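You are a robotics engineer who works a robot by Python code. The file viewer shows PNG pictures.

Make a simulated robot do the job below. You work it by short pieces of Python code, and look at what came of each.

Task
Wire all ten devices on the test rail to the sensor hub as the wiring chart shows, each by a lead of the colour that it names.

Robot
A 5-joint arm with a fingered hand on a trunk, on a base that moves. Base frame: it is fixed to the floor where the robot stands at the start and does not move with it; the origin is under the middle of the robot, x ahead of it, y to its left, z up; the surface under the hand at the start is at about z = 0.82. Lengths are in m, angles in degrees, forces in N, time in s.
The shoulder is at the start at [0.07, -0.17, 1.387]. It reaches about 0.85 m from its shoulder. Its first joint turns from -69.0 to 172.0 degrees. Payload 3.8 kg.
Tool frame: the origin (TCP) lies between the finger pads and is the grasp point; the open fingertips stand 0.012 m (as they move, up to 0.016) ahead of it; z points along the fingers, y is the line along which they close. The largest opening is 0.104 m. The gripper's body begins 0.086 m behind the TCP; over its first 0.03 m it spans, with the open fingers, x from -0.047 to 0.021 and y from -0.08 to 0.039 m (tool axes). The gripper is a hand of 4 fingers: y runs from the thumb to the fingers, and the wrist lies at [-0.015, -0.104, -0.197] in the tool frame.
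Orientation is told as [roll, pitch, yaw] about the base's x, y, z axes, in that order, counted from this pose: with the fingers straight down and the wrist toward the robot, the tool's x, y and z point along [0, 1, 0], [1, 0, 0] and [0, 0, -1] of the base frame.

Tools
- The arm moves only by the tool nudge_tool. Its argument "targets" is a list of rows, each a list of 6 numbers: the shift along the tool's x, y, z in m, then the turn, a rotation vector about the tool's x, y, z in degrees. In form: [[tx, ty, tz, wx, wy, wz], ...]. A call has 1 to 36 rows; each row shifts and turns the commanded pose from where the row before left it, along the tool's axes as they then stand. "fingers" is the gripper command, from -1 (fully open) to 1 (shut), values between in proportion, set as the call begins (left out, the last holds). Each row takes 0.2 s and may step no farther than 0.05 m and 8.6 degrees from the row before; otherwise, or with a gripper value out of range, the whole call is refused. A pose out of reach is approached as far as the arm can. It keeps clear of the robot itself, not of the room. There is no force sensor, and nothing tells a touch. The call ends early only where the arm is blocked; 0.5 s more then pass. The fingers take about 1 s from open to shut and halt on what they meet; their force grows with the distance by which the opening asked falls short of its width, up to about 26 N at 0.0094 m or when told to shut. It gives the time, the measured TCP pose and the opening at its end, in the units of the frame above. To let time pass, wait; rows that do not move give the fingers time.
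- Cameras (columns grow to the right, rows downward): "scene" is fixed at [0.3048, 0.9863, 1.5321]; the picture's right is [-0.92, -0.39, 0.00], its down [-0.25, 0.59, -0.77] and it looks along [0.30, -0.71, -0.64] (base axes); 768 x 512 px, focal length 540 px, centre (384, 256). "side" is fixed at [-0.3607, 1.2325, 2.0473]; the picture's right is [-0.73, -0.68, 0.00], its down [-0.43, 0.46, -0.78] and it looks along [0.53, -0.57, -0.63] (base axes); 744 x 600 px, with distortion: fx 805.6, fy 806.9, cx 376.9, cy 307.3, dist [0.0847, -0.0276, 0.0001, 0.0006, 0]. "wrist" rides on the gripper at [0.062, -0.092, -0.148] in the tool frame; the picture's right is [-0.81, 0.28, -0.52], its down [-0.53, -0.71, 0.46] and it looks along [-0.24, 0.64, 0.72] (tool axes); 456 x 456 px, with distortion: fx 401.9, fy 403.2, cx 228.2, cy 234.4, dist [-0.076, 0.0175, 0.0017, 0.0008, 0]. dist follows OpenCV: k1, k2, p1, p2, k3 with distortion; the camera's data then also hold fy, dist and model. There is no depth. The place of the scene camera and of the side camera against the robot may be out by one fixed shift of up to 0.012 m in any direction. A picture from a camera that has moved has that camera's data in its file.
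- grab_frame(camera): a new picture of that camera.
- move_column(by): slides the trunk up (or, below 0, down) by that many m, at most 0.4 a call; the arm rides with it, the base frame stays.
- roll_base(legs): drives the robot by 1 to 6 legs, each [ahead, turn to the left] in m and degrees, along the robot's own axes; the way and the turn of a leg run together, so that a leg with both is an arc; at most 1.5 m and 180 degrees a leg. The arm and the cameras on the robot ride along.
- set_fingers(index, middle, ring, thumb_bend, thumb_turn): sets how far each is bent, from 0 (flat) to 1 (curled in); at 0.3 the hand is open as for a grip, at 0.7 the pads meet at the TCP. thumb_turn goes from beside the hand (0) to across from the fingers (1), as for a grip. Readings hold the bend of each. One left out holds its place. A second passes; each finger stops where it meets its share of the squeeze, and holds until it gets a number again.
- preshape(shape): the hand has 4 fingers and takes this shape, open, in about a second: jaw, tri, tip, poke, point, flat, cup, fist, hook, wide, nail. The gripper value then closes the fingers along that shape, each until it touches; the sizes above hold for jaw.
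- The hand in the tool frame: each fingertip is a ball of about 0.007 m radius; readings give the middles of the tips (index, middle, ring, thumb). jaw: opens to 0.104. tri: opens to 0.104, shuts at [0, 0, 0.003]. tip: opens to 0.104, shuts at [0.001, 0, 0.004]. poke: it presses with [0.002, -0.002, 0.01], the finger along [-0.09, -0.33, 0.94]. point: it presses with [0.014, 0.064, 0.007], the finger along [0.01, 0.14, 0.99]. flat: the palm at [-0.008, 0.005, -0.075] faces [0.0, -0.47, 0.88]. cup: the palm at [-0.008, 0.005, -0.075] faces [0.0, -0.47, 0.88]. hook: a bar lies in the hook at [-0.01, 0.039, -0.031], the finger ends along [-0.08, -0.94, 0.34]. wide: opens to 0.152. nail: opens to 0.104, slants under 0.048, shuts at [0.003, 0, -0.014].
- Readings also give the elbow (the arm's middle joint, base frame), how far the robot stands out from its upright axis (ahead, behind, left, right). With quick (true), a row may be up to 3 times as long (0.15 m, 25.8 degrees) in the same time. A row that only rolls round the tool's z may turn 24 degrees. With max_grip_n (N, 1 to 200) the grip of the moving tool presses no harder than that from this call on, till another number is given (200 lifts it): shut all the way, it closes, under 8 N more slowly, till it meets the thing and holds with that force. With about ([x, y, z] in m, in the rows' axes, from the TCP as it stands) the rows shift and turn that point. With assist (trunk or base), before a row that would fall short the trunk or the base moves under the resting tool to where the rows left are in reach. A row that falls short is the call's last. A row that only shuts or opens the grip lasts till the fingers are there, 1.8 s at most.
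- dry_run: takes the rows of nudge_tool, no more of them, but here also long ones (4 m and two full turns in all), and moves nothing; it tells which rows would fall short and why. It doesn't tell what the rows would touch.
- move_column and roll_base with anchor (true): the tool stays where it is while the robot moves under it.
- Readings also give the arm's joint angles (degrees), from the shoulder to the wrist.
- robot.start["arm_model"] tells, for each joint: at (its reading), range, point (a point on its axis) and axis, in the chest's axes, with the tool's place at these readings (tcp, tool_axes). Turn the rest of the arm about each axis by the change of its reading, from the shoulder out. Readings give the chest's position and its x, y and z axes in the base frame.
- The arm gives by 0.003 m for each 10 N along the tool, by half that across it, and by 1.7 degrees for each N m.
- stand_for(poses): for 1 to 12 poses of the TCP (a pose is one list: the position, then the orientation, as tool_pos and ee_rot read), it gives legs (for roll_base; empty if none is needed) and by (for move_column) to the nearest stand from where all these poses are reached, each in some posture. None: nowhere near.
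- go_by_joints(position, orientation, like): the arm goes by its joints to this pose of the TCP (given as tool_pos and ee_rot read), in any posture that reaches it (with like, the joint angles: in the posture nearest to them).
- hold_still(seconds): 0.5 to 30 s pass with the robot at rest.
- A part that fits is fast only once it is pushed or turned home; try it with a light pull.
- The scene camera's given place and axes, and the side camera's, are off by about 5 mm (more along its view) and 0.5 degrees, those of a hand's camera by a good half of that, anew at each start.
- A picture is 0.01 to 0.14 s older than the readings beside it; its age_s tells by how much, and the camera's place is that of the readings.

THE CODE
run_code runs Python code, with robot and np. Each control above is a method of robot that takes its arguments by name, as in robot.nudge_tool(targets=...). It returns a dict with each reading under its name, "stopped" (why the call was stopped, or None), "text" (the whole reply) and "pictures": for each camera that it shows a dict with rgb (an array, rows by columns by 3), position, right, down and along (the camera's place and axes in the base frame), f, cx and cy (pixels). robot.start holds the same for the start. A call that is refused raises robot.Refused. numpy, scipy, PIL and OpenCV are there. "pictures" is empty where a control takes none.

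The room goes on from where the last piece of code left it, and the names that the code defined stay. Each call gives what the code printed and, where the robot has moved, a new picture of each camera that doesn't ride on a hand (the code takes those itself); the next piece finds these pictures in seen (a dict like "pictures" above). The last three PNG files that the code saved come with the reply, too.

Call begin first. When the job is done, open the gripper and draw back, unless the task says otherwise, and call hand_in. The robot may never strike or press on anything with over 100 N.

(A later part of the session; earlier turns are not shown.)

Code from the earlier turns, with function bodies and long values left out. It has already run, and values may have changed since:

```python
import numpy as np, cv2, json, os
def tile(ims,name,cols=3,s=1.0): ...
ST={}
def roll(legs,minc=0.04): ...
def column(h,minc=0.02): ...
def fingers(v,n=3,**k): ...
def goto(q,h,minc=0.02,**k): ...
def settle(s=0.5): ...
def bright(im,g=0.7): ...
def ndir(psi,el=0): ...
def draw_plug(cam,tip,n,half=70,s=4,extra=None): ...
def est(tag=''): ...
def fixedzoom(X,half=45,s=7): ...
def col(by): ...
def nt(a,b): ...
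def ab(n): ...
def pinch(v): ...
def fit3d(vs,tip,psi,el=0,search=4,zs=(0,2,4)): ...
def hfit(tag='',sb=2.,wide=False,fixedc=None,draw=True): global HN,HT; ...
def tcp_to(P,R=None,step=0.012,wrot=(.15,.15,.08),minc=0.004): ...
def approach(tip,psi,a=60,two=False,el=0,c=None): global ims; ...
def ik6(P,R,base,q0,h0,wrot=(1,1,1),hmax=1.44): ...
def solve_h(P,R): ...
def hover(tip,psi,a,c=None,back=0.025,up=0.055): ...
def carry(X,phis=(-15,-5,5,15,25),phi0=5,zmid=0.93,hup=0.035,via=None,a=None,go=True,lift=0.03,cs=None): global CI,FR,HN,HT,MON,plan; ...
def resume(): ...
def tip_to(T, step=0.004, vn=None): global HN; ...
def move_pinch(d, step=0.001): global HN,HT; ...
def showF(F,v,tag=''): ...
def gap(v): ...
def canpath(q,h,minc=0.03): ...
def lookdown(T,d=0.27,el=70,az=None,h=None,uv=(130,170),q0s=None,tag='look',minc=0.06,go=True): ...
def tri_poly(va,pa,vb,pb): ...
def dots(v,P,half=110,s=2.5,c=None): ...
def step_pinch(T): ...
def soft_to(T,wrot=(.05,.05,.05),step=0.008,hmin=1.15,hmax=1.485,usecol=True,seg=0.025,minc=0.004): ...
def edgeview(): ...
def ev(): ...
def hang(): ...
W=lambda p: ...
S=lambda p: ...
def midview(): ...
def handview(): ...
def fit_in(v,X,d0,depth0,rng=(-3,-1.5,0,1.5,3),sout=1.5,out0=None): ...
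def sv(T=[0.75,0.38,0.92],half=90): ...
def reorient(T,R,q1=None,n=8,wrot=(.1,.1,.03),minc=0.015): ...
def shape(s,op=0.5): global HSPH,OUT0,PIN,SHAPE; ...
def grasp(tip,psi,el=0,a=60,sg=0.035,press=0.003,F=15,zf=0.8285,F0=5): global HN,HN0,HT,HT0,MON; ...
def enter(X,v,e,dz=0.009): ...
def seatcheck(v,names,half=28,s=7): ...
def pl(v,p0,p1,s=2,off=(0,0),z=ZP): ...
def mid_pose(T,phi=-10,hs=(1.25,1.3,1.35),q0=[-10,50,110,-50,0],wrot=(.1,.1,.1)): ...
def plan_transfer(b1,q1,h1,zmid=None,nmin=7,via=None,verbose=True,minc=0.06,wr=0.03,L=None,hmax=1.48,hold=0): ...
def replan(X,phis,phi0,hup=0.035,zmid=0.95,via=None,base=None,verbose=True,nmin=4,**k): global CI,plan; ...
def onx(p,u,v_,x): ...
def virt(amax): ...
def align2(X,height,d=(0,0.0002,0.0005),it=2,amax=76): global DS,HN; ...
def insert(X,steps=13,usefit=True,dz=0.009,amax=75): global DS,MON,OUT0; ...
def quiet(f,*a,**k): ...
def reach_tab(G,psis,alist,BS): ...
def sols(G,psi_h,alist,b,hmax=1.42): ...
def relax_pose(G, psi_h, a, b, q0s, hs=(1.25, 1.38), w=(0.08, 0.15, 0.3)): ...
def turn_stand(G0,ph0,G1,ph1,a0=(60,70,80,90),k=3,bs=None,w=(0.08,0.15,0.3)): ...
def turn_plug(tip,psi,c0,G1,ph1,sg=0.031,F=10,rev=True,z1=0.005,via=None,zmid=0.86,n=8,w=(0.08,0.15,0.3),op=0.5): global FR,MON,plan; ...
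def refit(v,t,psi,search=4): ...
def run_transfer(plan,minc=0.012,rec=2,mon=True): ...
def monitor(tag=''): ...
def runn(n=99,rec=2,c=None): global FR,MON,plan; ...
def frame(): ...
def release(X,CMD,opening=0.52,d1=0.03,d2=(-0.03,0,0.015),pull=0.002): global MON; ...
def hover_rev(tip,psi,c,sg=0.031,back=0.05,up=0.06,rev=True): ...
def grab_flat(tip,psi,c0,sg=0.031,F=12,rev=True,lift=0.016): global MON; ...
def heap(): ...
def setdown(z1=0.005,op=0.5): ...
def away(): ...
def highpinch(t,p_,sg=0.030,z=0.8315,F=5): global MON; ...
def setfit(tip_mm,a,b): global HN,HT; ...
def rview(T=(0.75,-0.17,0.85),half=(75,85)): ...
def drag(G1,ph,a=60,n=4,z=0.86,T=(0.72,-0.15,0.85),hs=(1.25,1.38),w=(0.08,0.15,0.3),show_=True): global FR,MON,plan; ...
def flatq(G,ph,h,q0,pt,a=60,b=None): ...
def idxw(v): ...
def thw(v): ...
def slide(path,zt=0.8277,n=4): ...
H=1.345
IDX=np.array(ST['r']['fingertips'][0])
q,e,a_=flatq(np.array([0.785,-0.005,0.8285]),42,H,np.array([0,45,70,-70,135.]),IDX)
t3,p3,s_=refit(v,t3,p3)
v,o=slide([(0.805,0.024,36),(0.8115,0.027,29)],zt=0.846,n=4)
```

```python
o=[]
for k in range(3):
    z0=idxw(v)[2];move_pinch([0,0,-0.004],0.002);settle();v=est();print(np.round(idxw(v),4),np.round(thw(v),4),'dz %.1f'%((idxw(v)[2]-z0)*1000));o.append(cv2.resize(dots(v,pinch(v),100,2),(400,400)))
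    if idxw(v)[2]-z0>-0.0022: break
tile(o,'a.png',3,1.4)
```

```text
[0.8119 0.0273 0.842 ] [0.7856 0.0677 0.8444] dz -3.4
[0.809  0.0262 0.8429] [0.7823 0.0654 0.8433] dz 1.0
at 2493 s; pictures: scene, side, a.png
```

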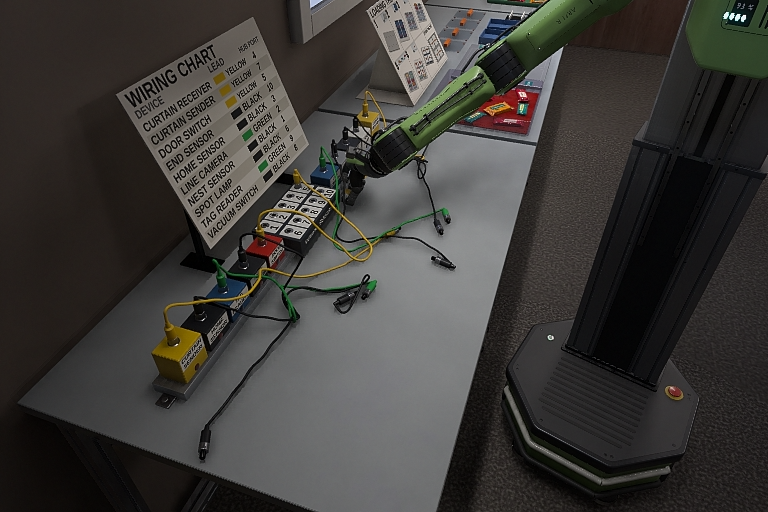

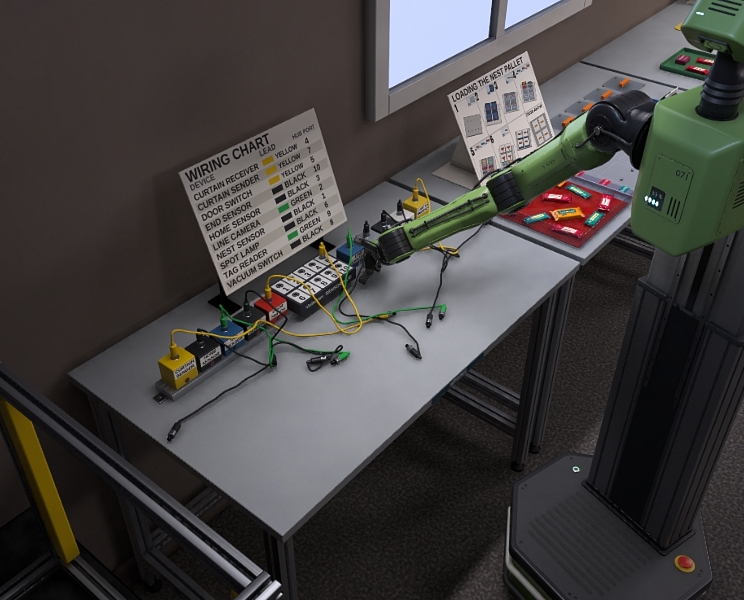

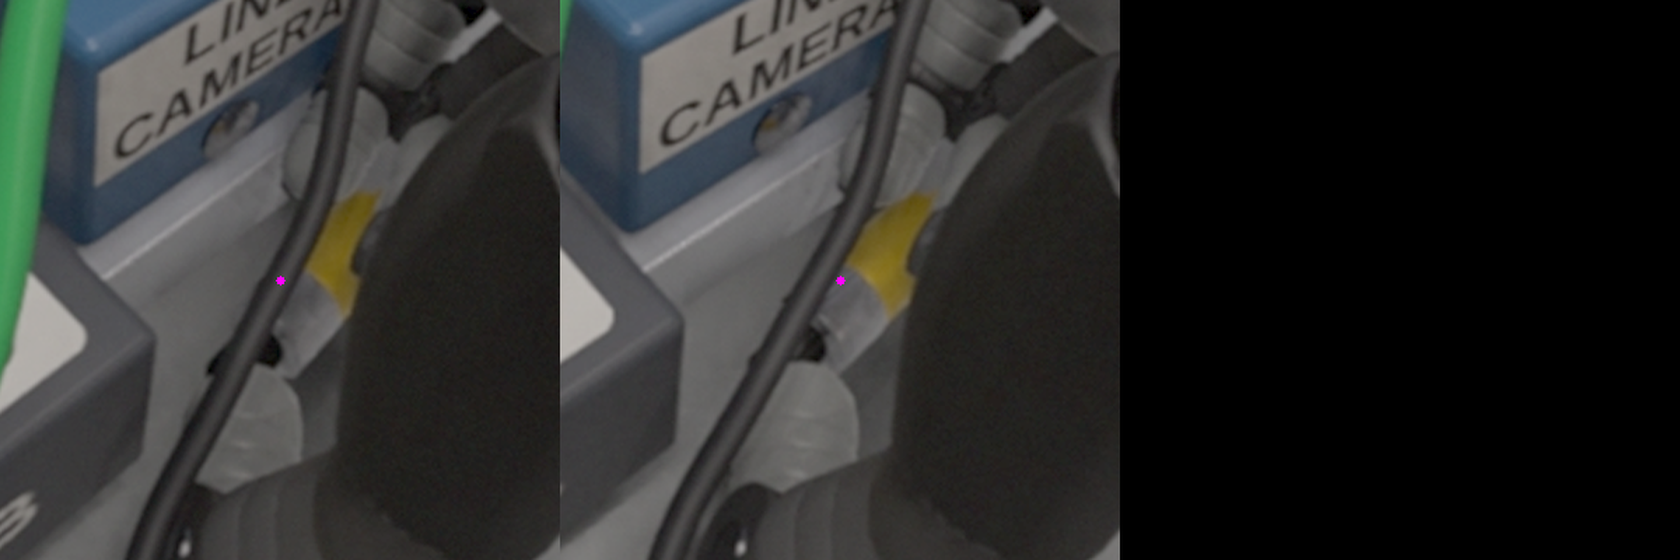

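```python
move_pinch([-0.002,0,0.012],0.003);settle()
fingers(1.0,6,max_grip_n=2);print(ST['r']['fingertips'],ST['r']['opening']);IDX=np.array(ST['r']['fingertips'][0])
v,o=slide([(0.805,0.024,20),(0.8125,0.024,11)],zt=0.847,n=4);o=[]
for k in range(3):
    z0=idxw(v)[2];move_pinch([0,0,-0.004],0.002);settle();v=est();print(np.round(idxw(v),4),np.round(thw(v),4),'dz %.1f'%((idxw(v)[2]-z0)*1000));o.append(cv2.resize(dots(v,pinch(v),100,2),(400,400)))
    if idxw(v)[2]-z0>-0.0022: break
tile(o,'a.png',3,1.4)
```

```text
[[0.0041, 0.0043, -0.0132], [-0.0081, -0.0045, -0.0498], [-0.0252, -0.0072, -0.0579], [0.0023, -0.0071, -0.0143]] 0.0
[0.8044 0.0238 0.8467] [0.7985 0.0346 0.8475] a 63 None
[0.8129 0.025  0.8488] [0.8078 0.0352 0.8486] a 67 None
[0.8137 0.0246 0.846 ] [0.8079 0.0352 0.8448] dz -2.7
[0.814  0.0243 0.8449] [0.8076 0.0349 0.844 ] dz -1.1
at 2504 s; pictures: scene, side, a.png
```

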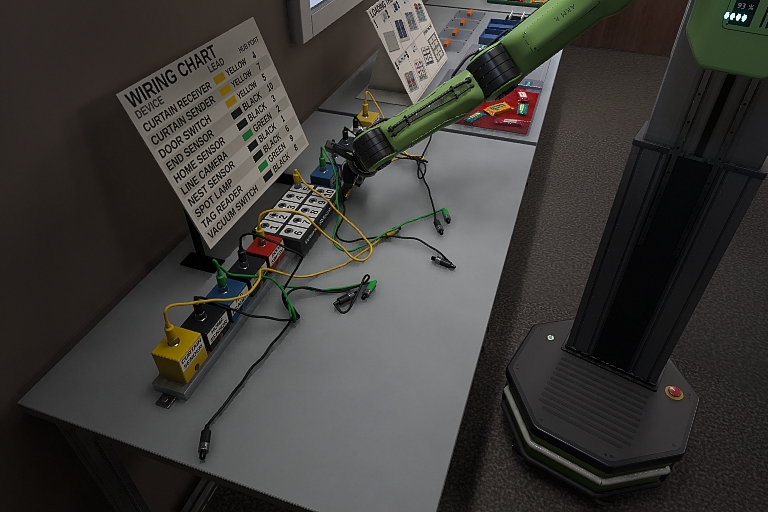

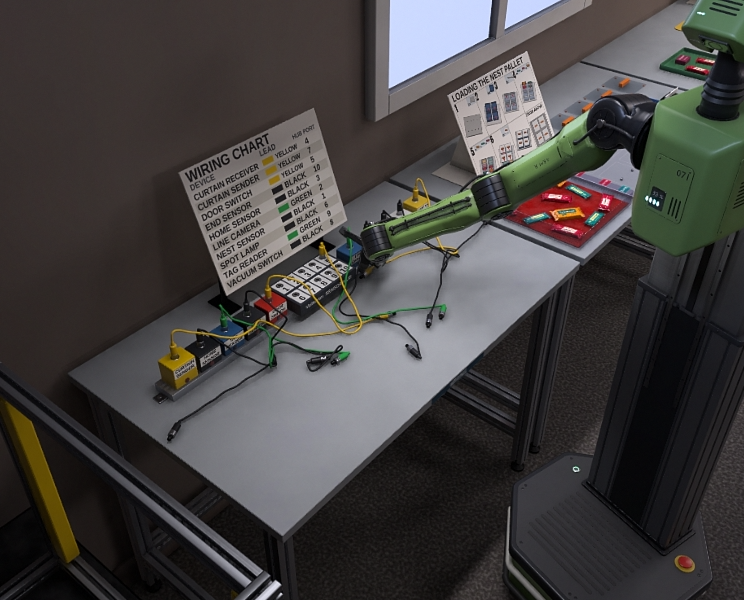

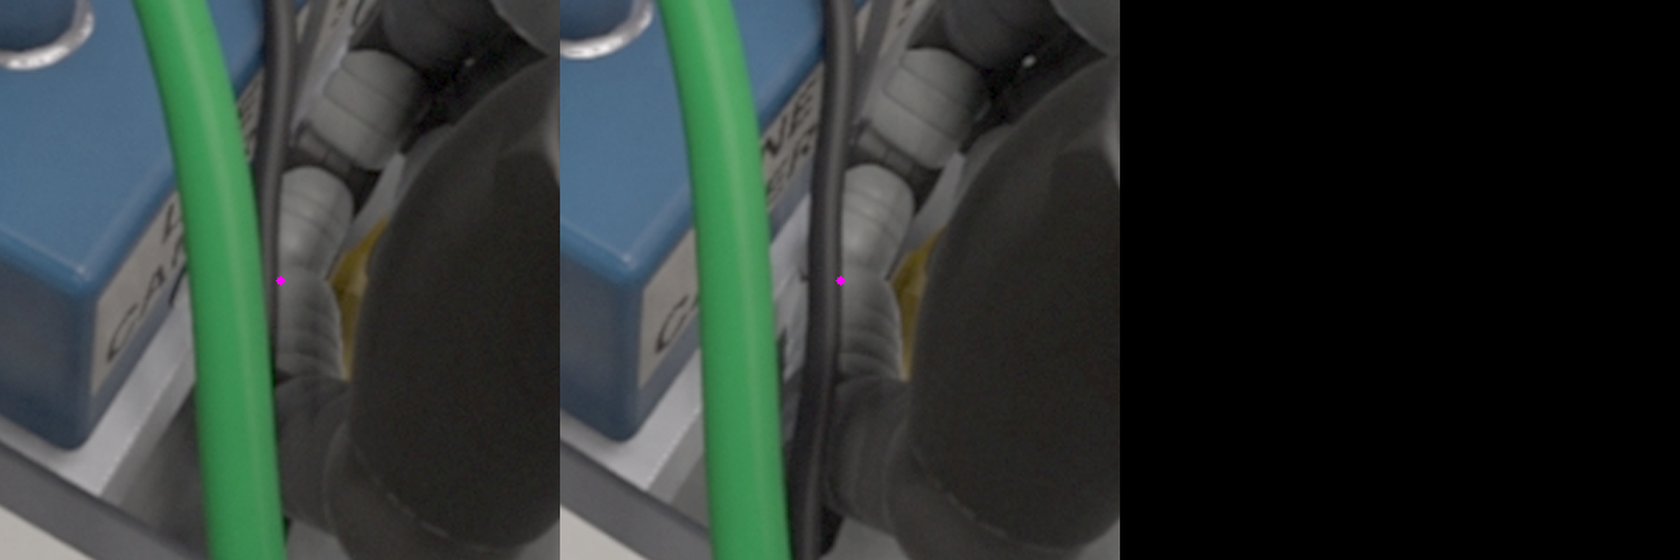

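```python
move_pinch([0,0,0.006],0.003);settle()
v,o=slide([(0.8085,0.033,8)],zt=0.846,n=3);o=[]
for k in range(3):
    z0=idxw(v)[2];move_pinch([0,0,-0.0035],0.002);settle();v=est();print(np.round(idxw(v),4),np.round(thw(v),4),'dz %.1f'%((idxw(v)[2]-z0)*1000));o.append(cv2.resize(dots(v,pinch(v),100,2),(400,400)))
    if idxw(v)[2]-z0>-0.0018: break
tile(o,'a.png',3,1.4)
```

```text
[0.8087 0.0322 0.845 ] [0.8051 0.0417 0.8459] a 72 None
[0.8079 0.0327 0.8414] [0.8041 0.0422 0.8423] dz -3.6
[0.8086 0.0335 0.8372] [0.8037 0.0433 0.8386] dz -4.1
[0.807  0.0328 0.8348] [0.8032 0.0421 0.8353] dz -2.4
at 2511 s; pictures: scene, side, a.png
```

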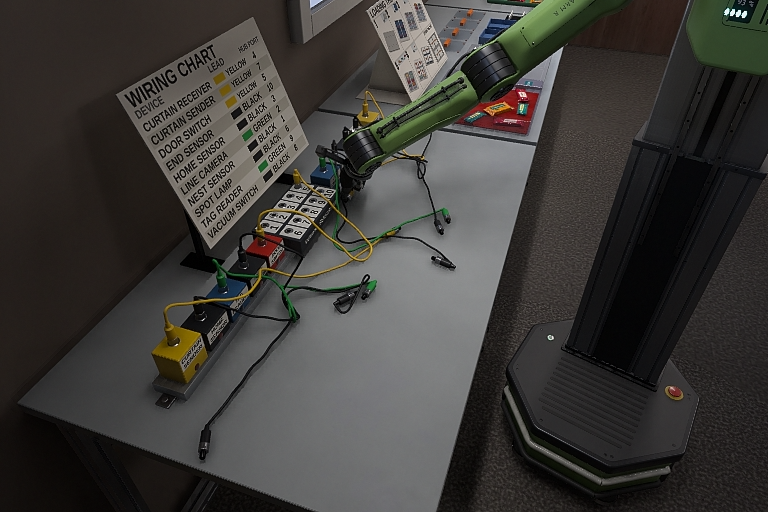

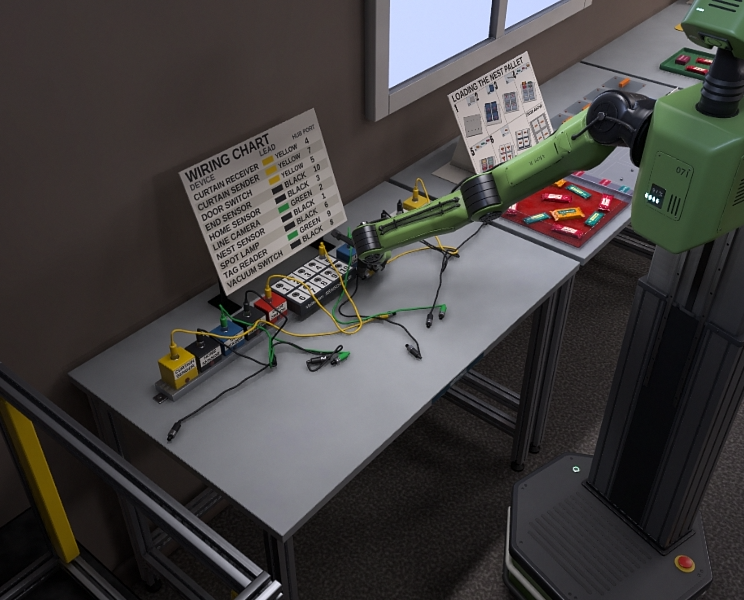

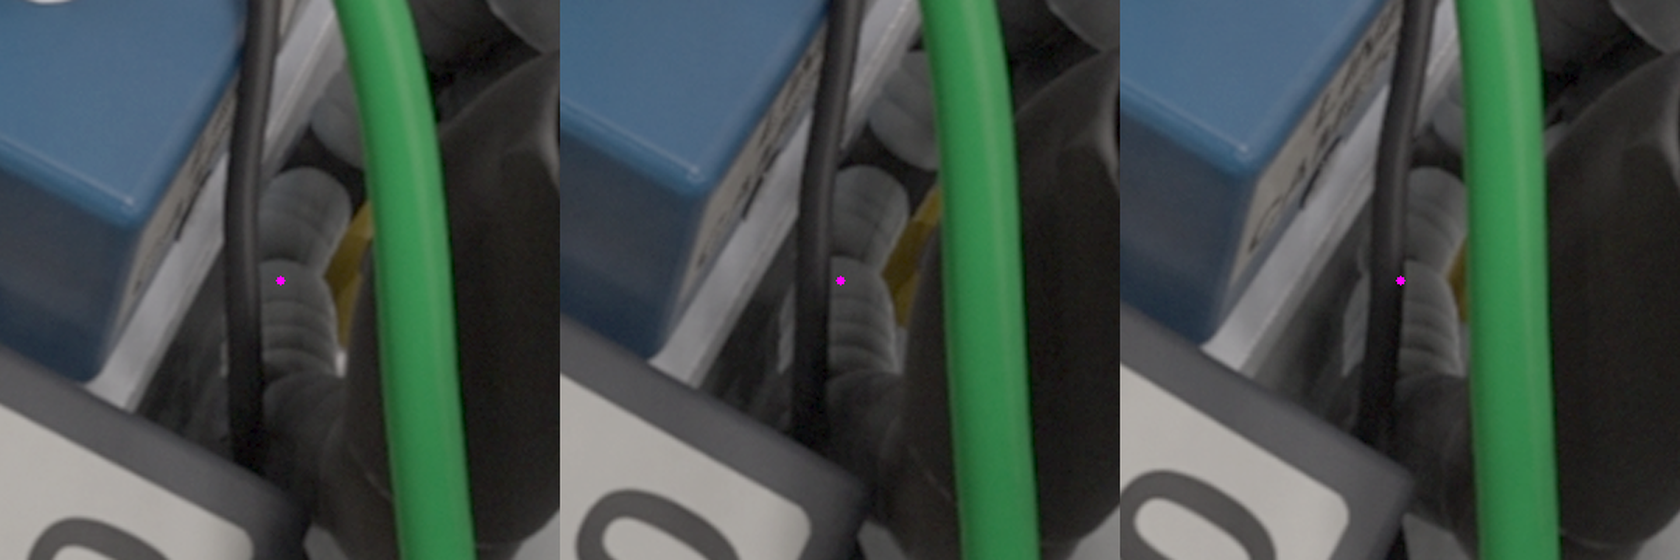

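```python
move_pinch([-0.002,0,-0.005],0.002);settle();v=est();print(idxw(v))
v,o=slide([(0.785,0.028,10),(0.76,0.02,18)],zt=0.8285,n=4);tile(o+[cv2.resize(fixedzoom(pinch(v),45)[1],(400,400))],'a.png',3,1.4)
```

```text
[0.8065 0.0326 0.8296]
[0.7861 0.0284 0.8278] [0.7816 0.0388 0.8286] a 69 None
[0.7587 0.0208 0.829 ] [0.7529 0.0305 0.8297] a 65 None
at 2516 s; pictures: scene, side, a.png
```

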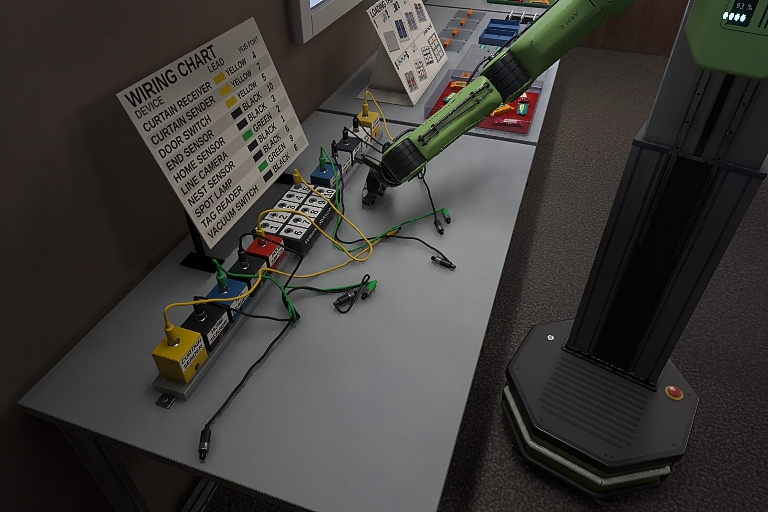

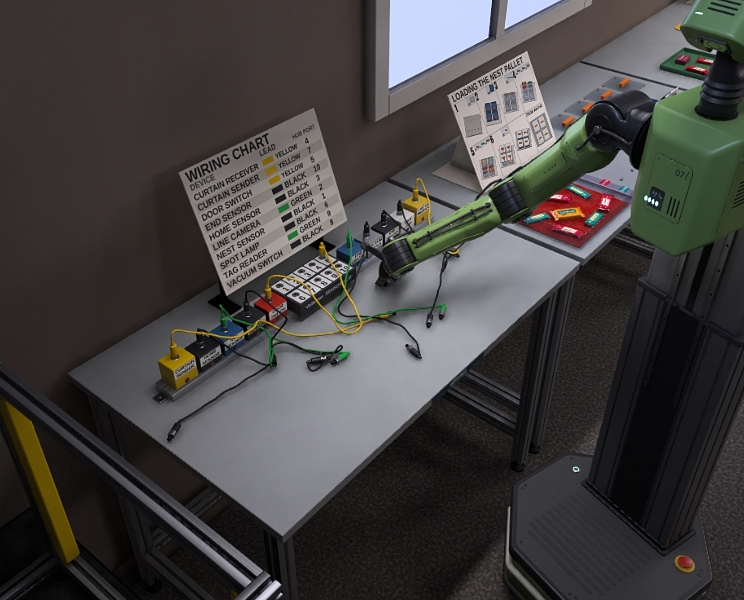

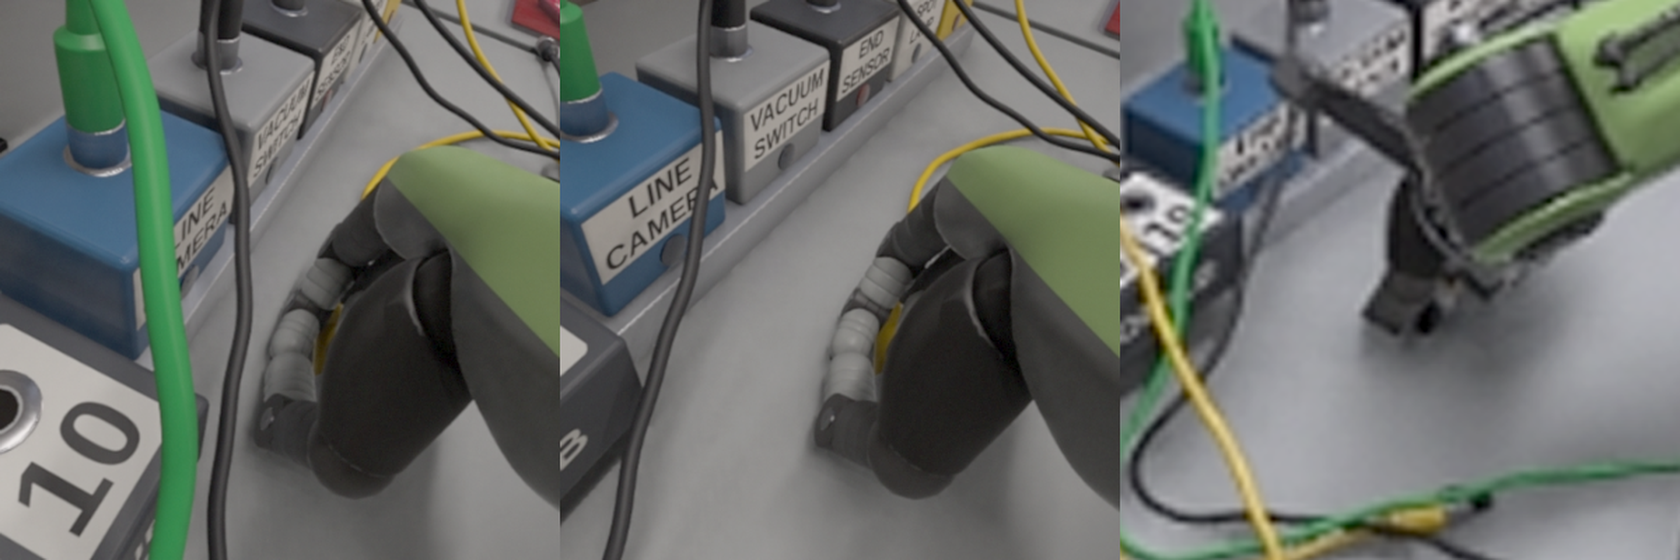

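```python
o=[]
for k,g in enumerate((0.8,0.65,0.5,0.36,0.25)):
    I=idxw(v);fingers(g,3);IDX=np.array(ST['r']['fingertips'][0]);T=np.array([0.76,0.02-0.0015*(k+1)])
    v,oo=slide([(T[0],T[1],18)],zt=0.8285,n=2);o.append(cv2.resize(dots(v,pinch(v),110,2),(330,330)))
tile(o,'a.png',5,1.0)
```

```text
[0.7591 0.0202 0.8318] [0.7509 0.0437 0.8324] a 67 None
[0.7615 0.0174 0.8295] [0.7477 0.0492 0.8304] a 67 None
[0.7605 0.0139 0.8307] [0.7466 0.0547 0.8312] a 68 None
[0.7609 0.0099 0.8289] [0.7449 0.0582 0.8299] a 68 None
[0.7604 0.0112 0.8278] [0.744  0.0624 0.8292] a 68 None
at 2530 s; pictures: scene, side, a.png
```

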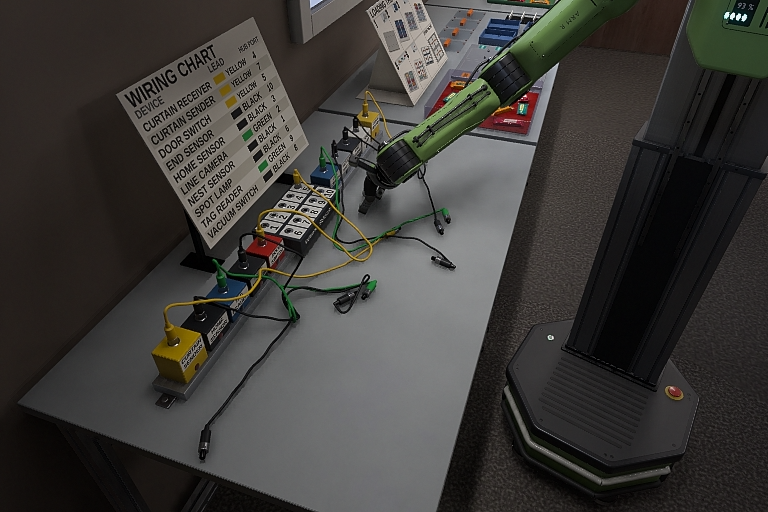

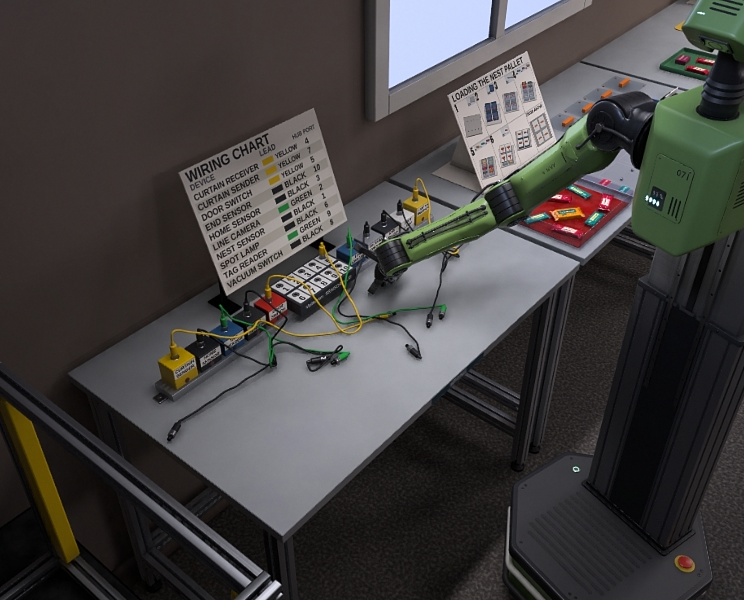

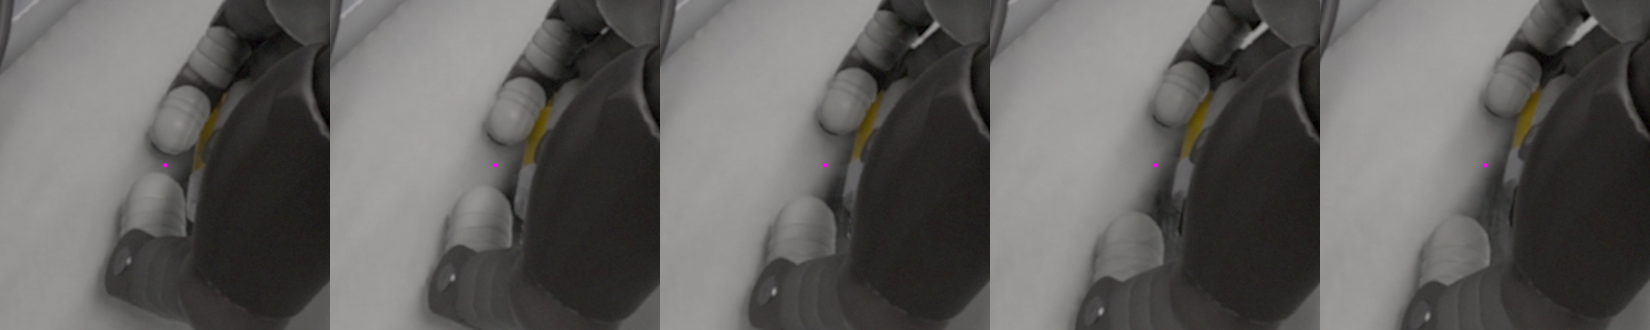

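```python
fingers(0.15,3);print(ST['r']['fingertips'],ST['r']['opening']);IDX=np.array(ST['r']['fingertips'][0])
v,o=slide([(0.76,0.013,20),(0.76,0.014,40),(0.76,0.015,65)],zt=0.8285,n=4);tile(o,'a.png',3,1.4)
```

```text
[[0.0014, 0.029, -0.0138], [-0.0083, -0.003, -0.0464], [-0.0245, -0.0069, -0.0561], [0.0023, -0.0308, -0.0142]] 0.0441
[0.7614 0.0113 0.8263] [0.741  0.0689 0.8283] a 69 None
[0.7574 0.0125 0.8274] [0.7196 0.0594 0.8276] a 67 None
[0.7616 0.0167 0.8279] [0.7077 0.0423 0.8297] a 67 None
at 2539 s; pictures: scene, side, a.png
```

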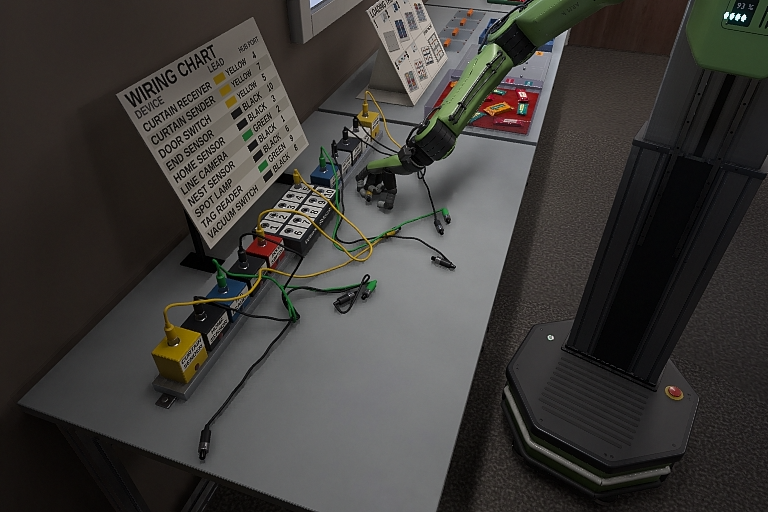

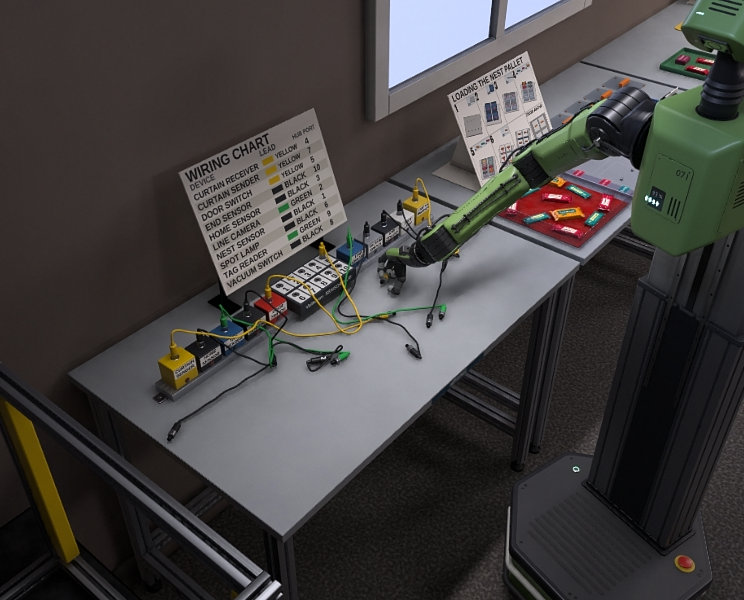

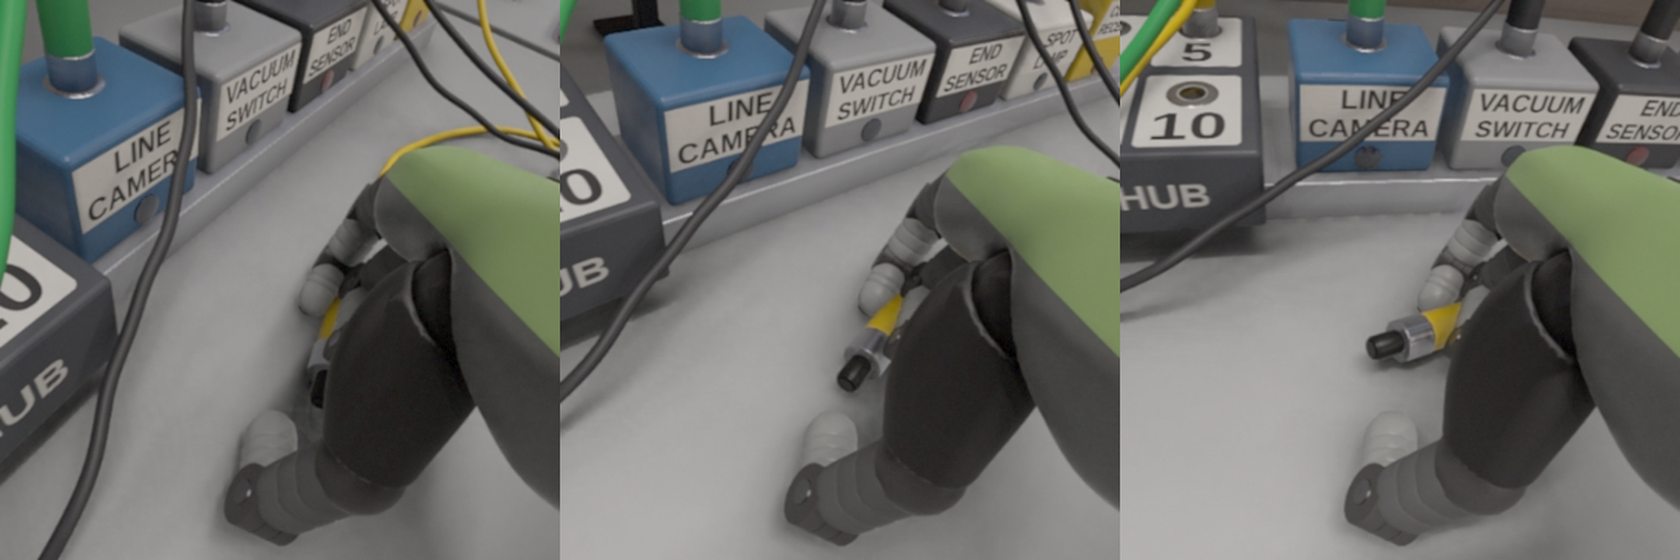

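```python
v,o=slide([(0.76,0.015,82),(0.76,0.015,98)],zt=0.8285,n=4);tile(o,'a.png',2,2.0)
```

```text
[0.7602 0.0154 0.8287] [0.7002 0.0252 0.8298] a 67 None
[0.7607 0.0169 0.8281] [0.7016 0.009  0.8291] a 69 None
at 2544 s; pictures: scene, side, a.png
```

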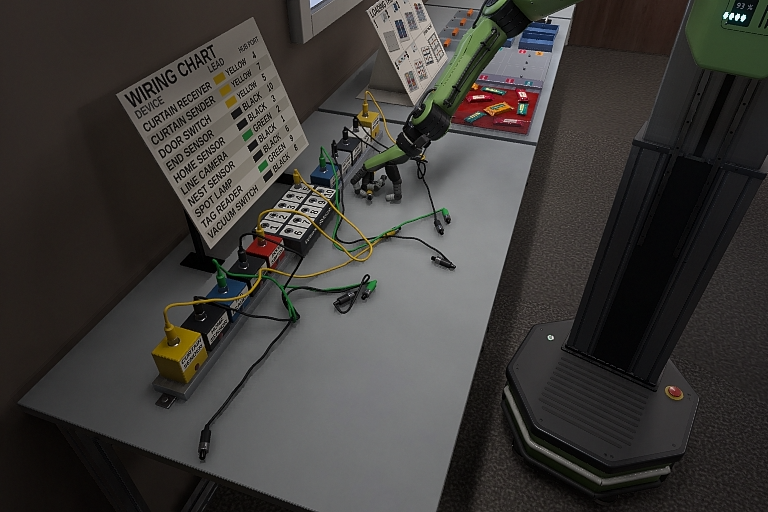

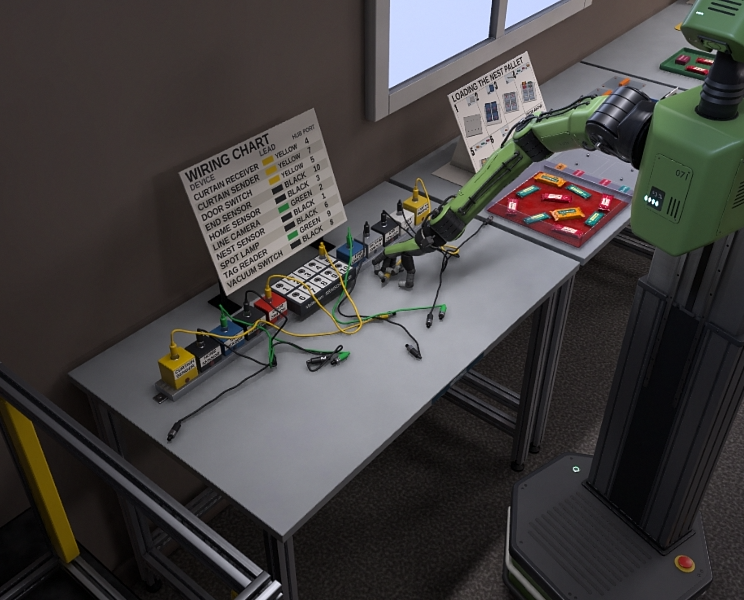

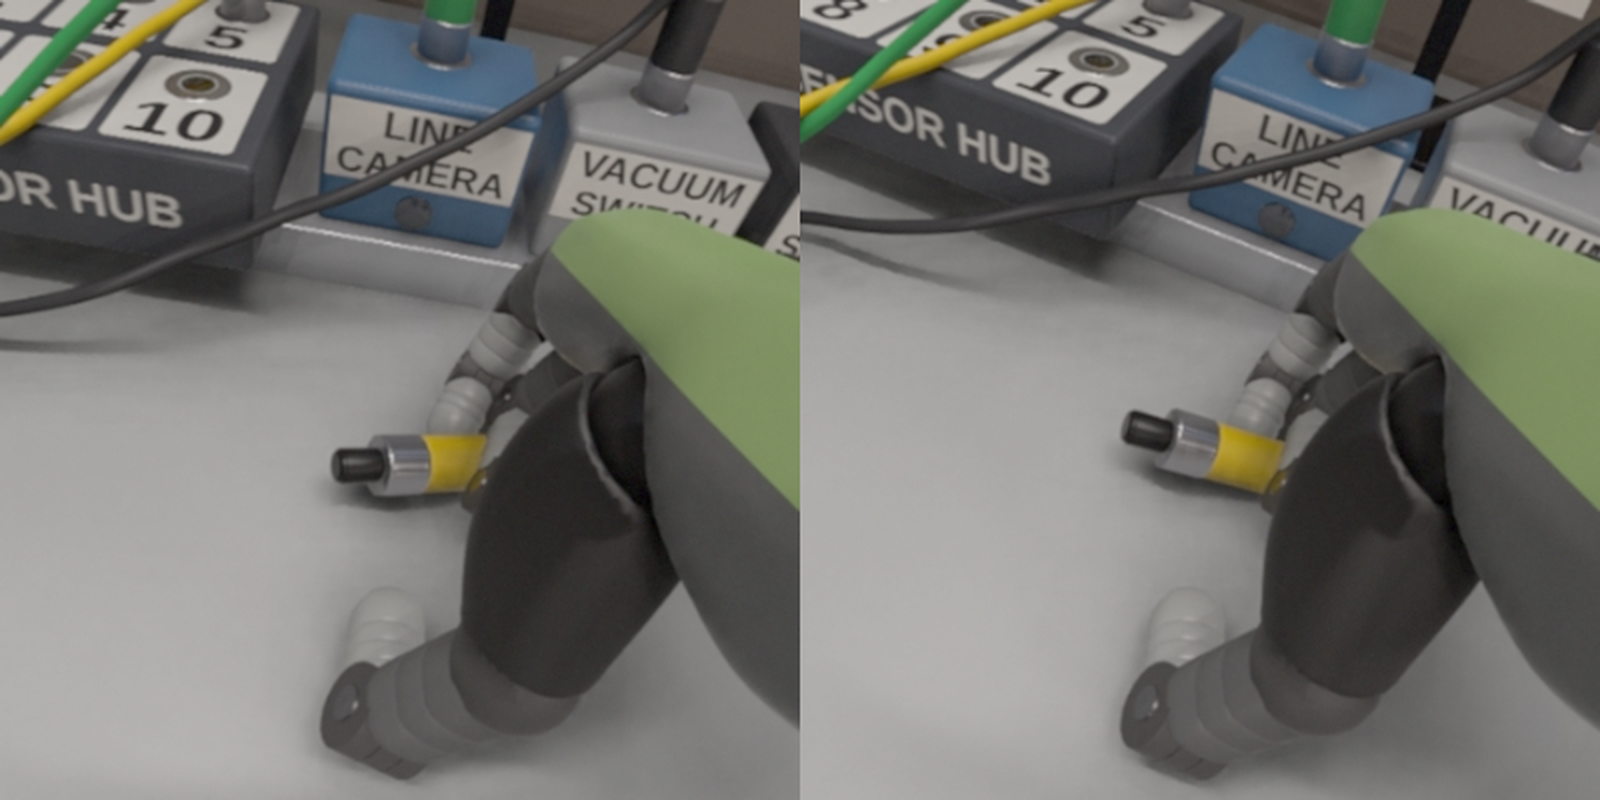

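```python
t,p_=pl(v,(1124,424),(1283,470),s=800/456,off=(800,0));t,p_,e_=fit3d([v],t,p_,0,search=4,zs=(0,3,6,9));print(t,p_,e_)
n=ndir(p_,e_);print('s at index',(t-idxw(v))@n)
MON=[draw_plug(v,t,n,60,2.5)]
fingers(0.5,4,max_grip_n=5);v=est();MON.append(cv2.resize(dots(v,pinch(v),60,2.5),(300,300)))
fingers(1.0,7,max_grip_n=5);settle();v=est()
HT,HN=np.array([0.034,-0.002,0.003]),nt(68,0);HT0,HN0=HT.copy(),HN.copy();v=hfit('shut',sb=6,wide=True);HT0,HN0=HT.copy(),HN.copy();tile(MON,'b.png',4,1.4)
```

```text
plug3d [0.7355 0.0426 0.8389] psi 115.2 el 16.5 s 0.238
[0.7355 0.0426 0.8389] 115.16091364824459 16.516896821095614
s at index 0.0356616949725846
shut open 0.0163 tip [22.9  4.4 18.2] ab [41.4  4.6] grip s 38.0 out 6.6 side -0.8 s 0.186
at 2550 s; pictures: scene, side, b.png
```

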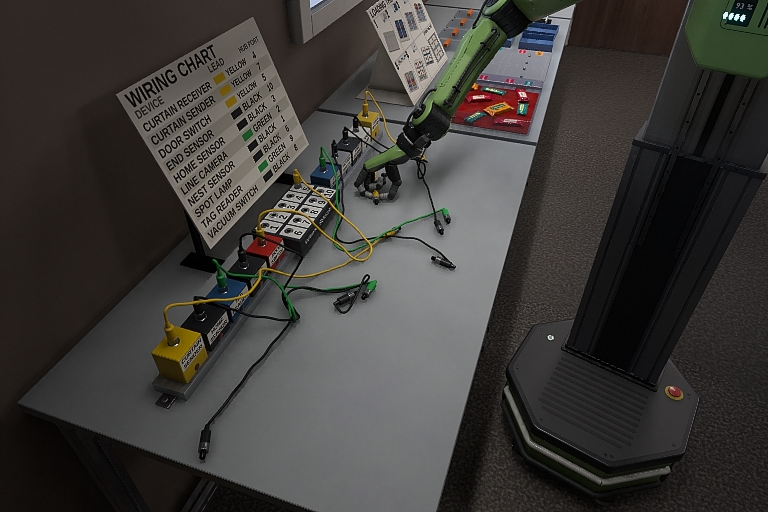

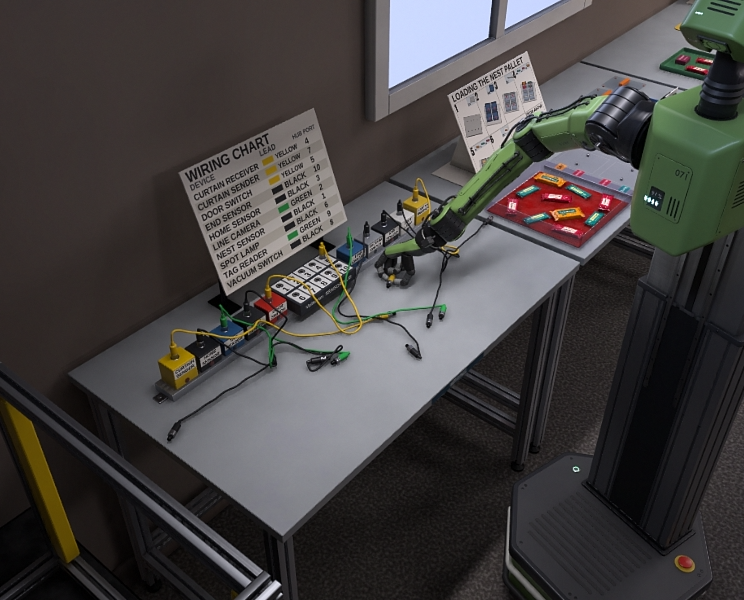

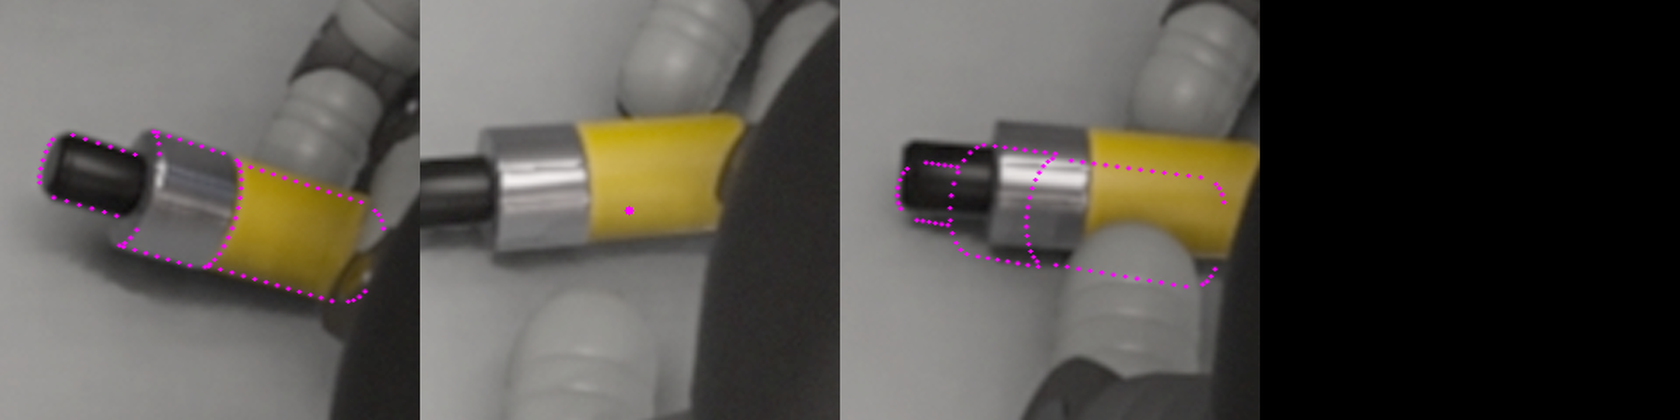

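```python
fingers(0.52,4);IDX=np.array(ST['r']['fingertips'][0]);v=est();I=idxw(v)
v,o=slide([(I[0]+0.003,I[1]-0.004,108),(I[0]+0.005,I[1]-0.009,116)],zt=0.8282,n=3)
t,p_=pl(v,(140,255),(235,272),s=400/456);print(t,p_)
tile([cv2.resize(dots(v,pinch(v),80,3.5),(560,560)),cv2.resize(bright(v['rgb'],0.6),(560,560))],'a.png',2,1.2)
```

```text
[0.7524 0.0108 0.8277] [ 0.7139 -0.0036  0.8291] a 68 None
[0.7532 0.0064 0.8286] [ 0.7172 -0.0134  0.8297] a 58 None
[0.7141 0.0219 0.8275] 120.98071696423952
at 2556 s; pictures: scene, side, a.png
```

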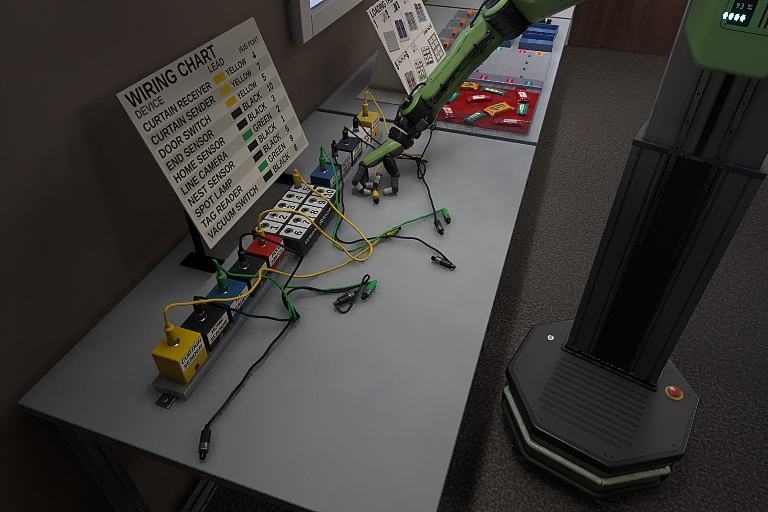

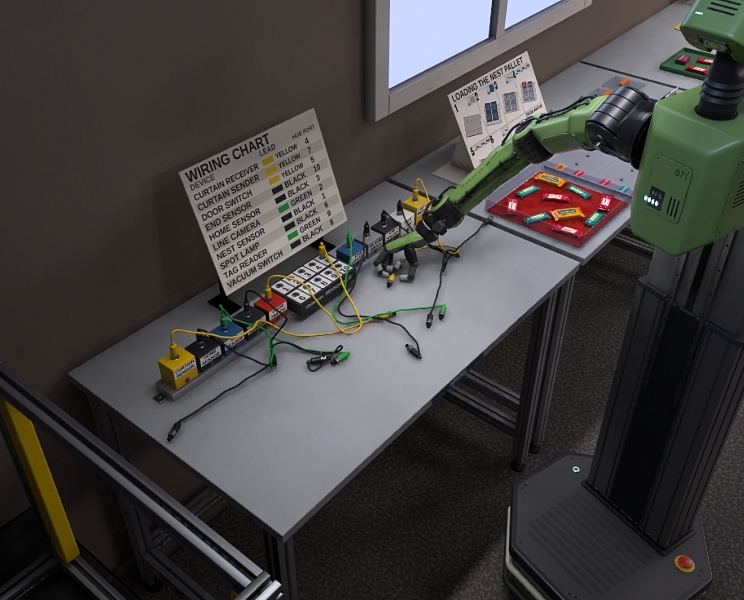

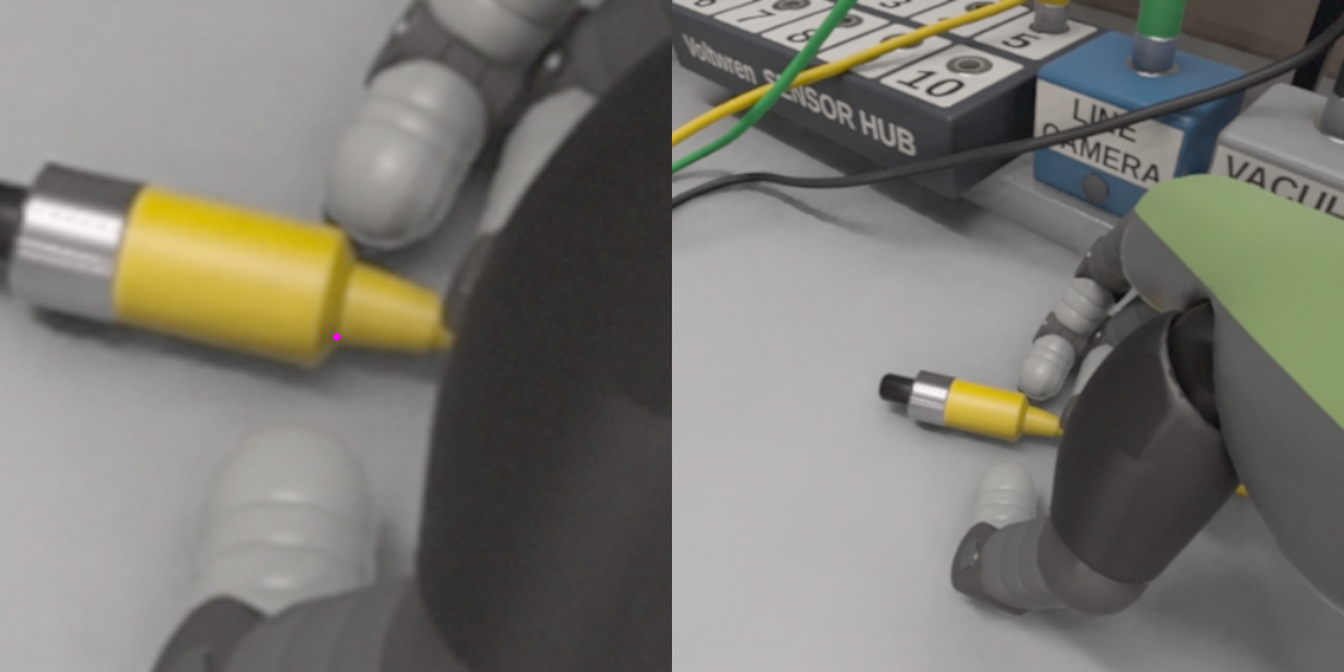

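```python
t,p_=pl(v,(882,386),(1062,425),s=672/456,off=(672,0));t,p_,s_=refit(v,t,p_);n=ndir(p_);s_now=(t-pinch(v))@n;print(t,p_,s_,s_now)
I=idxw(v)+(s_now-0.035)*n+0.001*np.array([n[1],-n[0],0])
v,o=slide([(I[0],I[1],117)],zt=0.8282,n=3)
t,p_,s_=refit(v,t,p_);n=ndir(p_);print(t,p_,s_,(t-pinch(v))@n)
tile([draw_plug(v,t,n,80,3.5)],'a.png',1,1.2)
```

```text
[0.7194 0.0394 0.8275] 116.75825148433691 0.2730023686953194 0.045428950641492376
[0.7522 0.0164 0.8295] [ 0.7161 -0.0031  0.8301] a 54 None
[0.7264 0.0422 0.8275] 106.78830948332755 0.19376048378976848 0.03634951733781883
at 2558 s; pictures: scene, side, a.png
```

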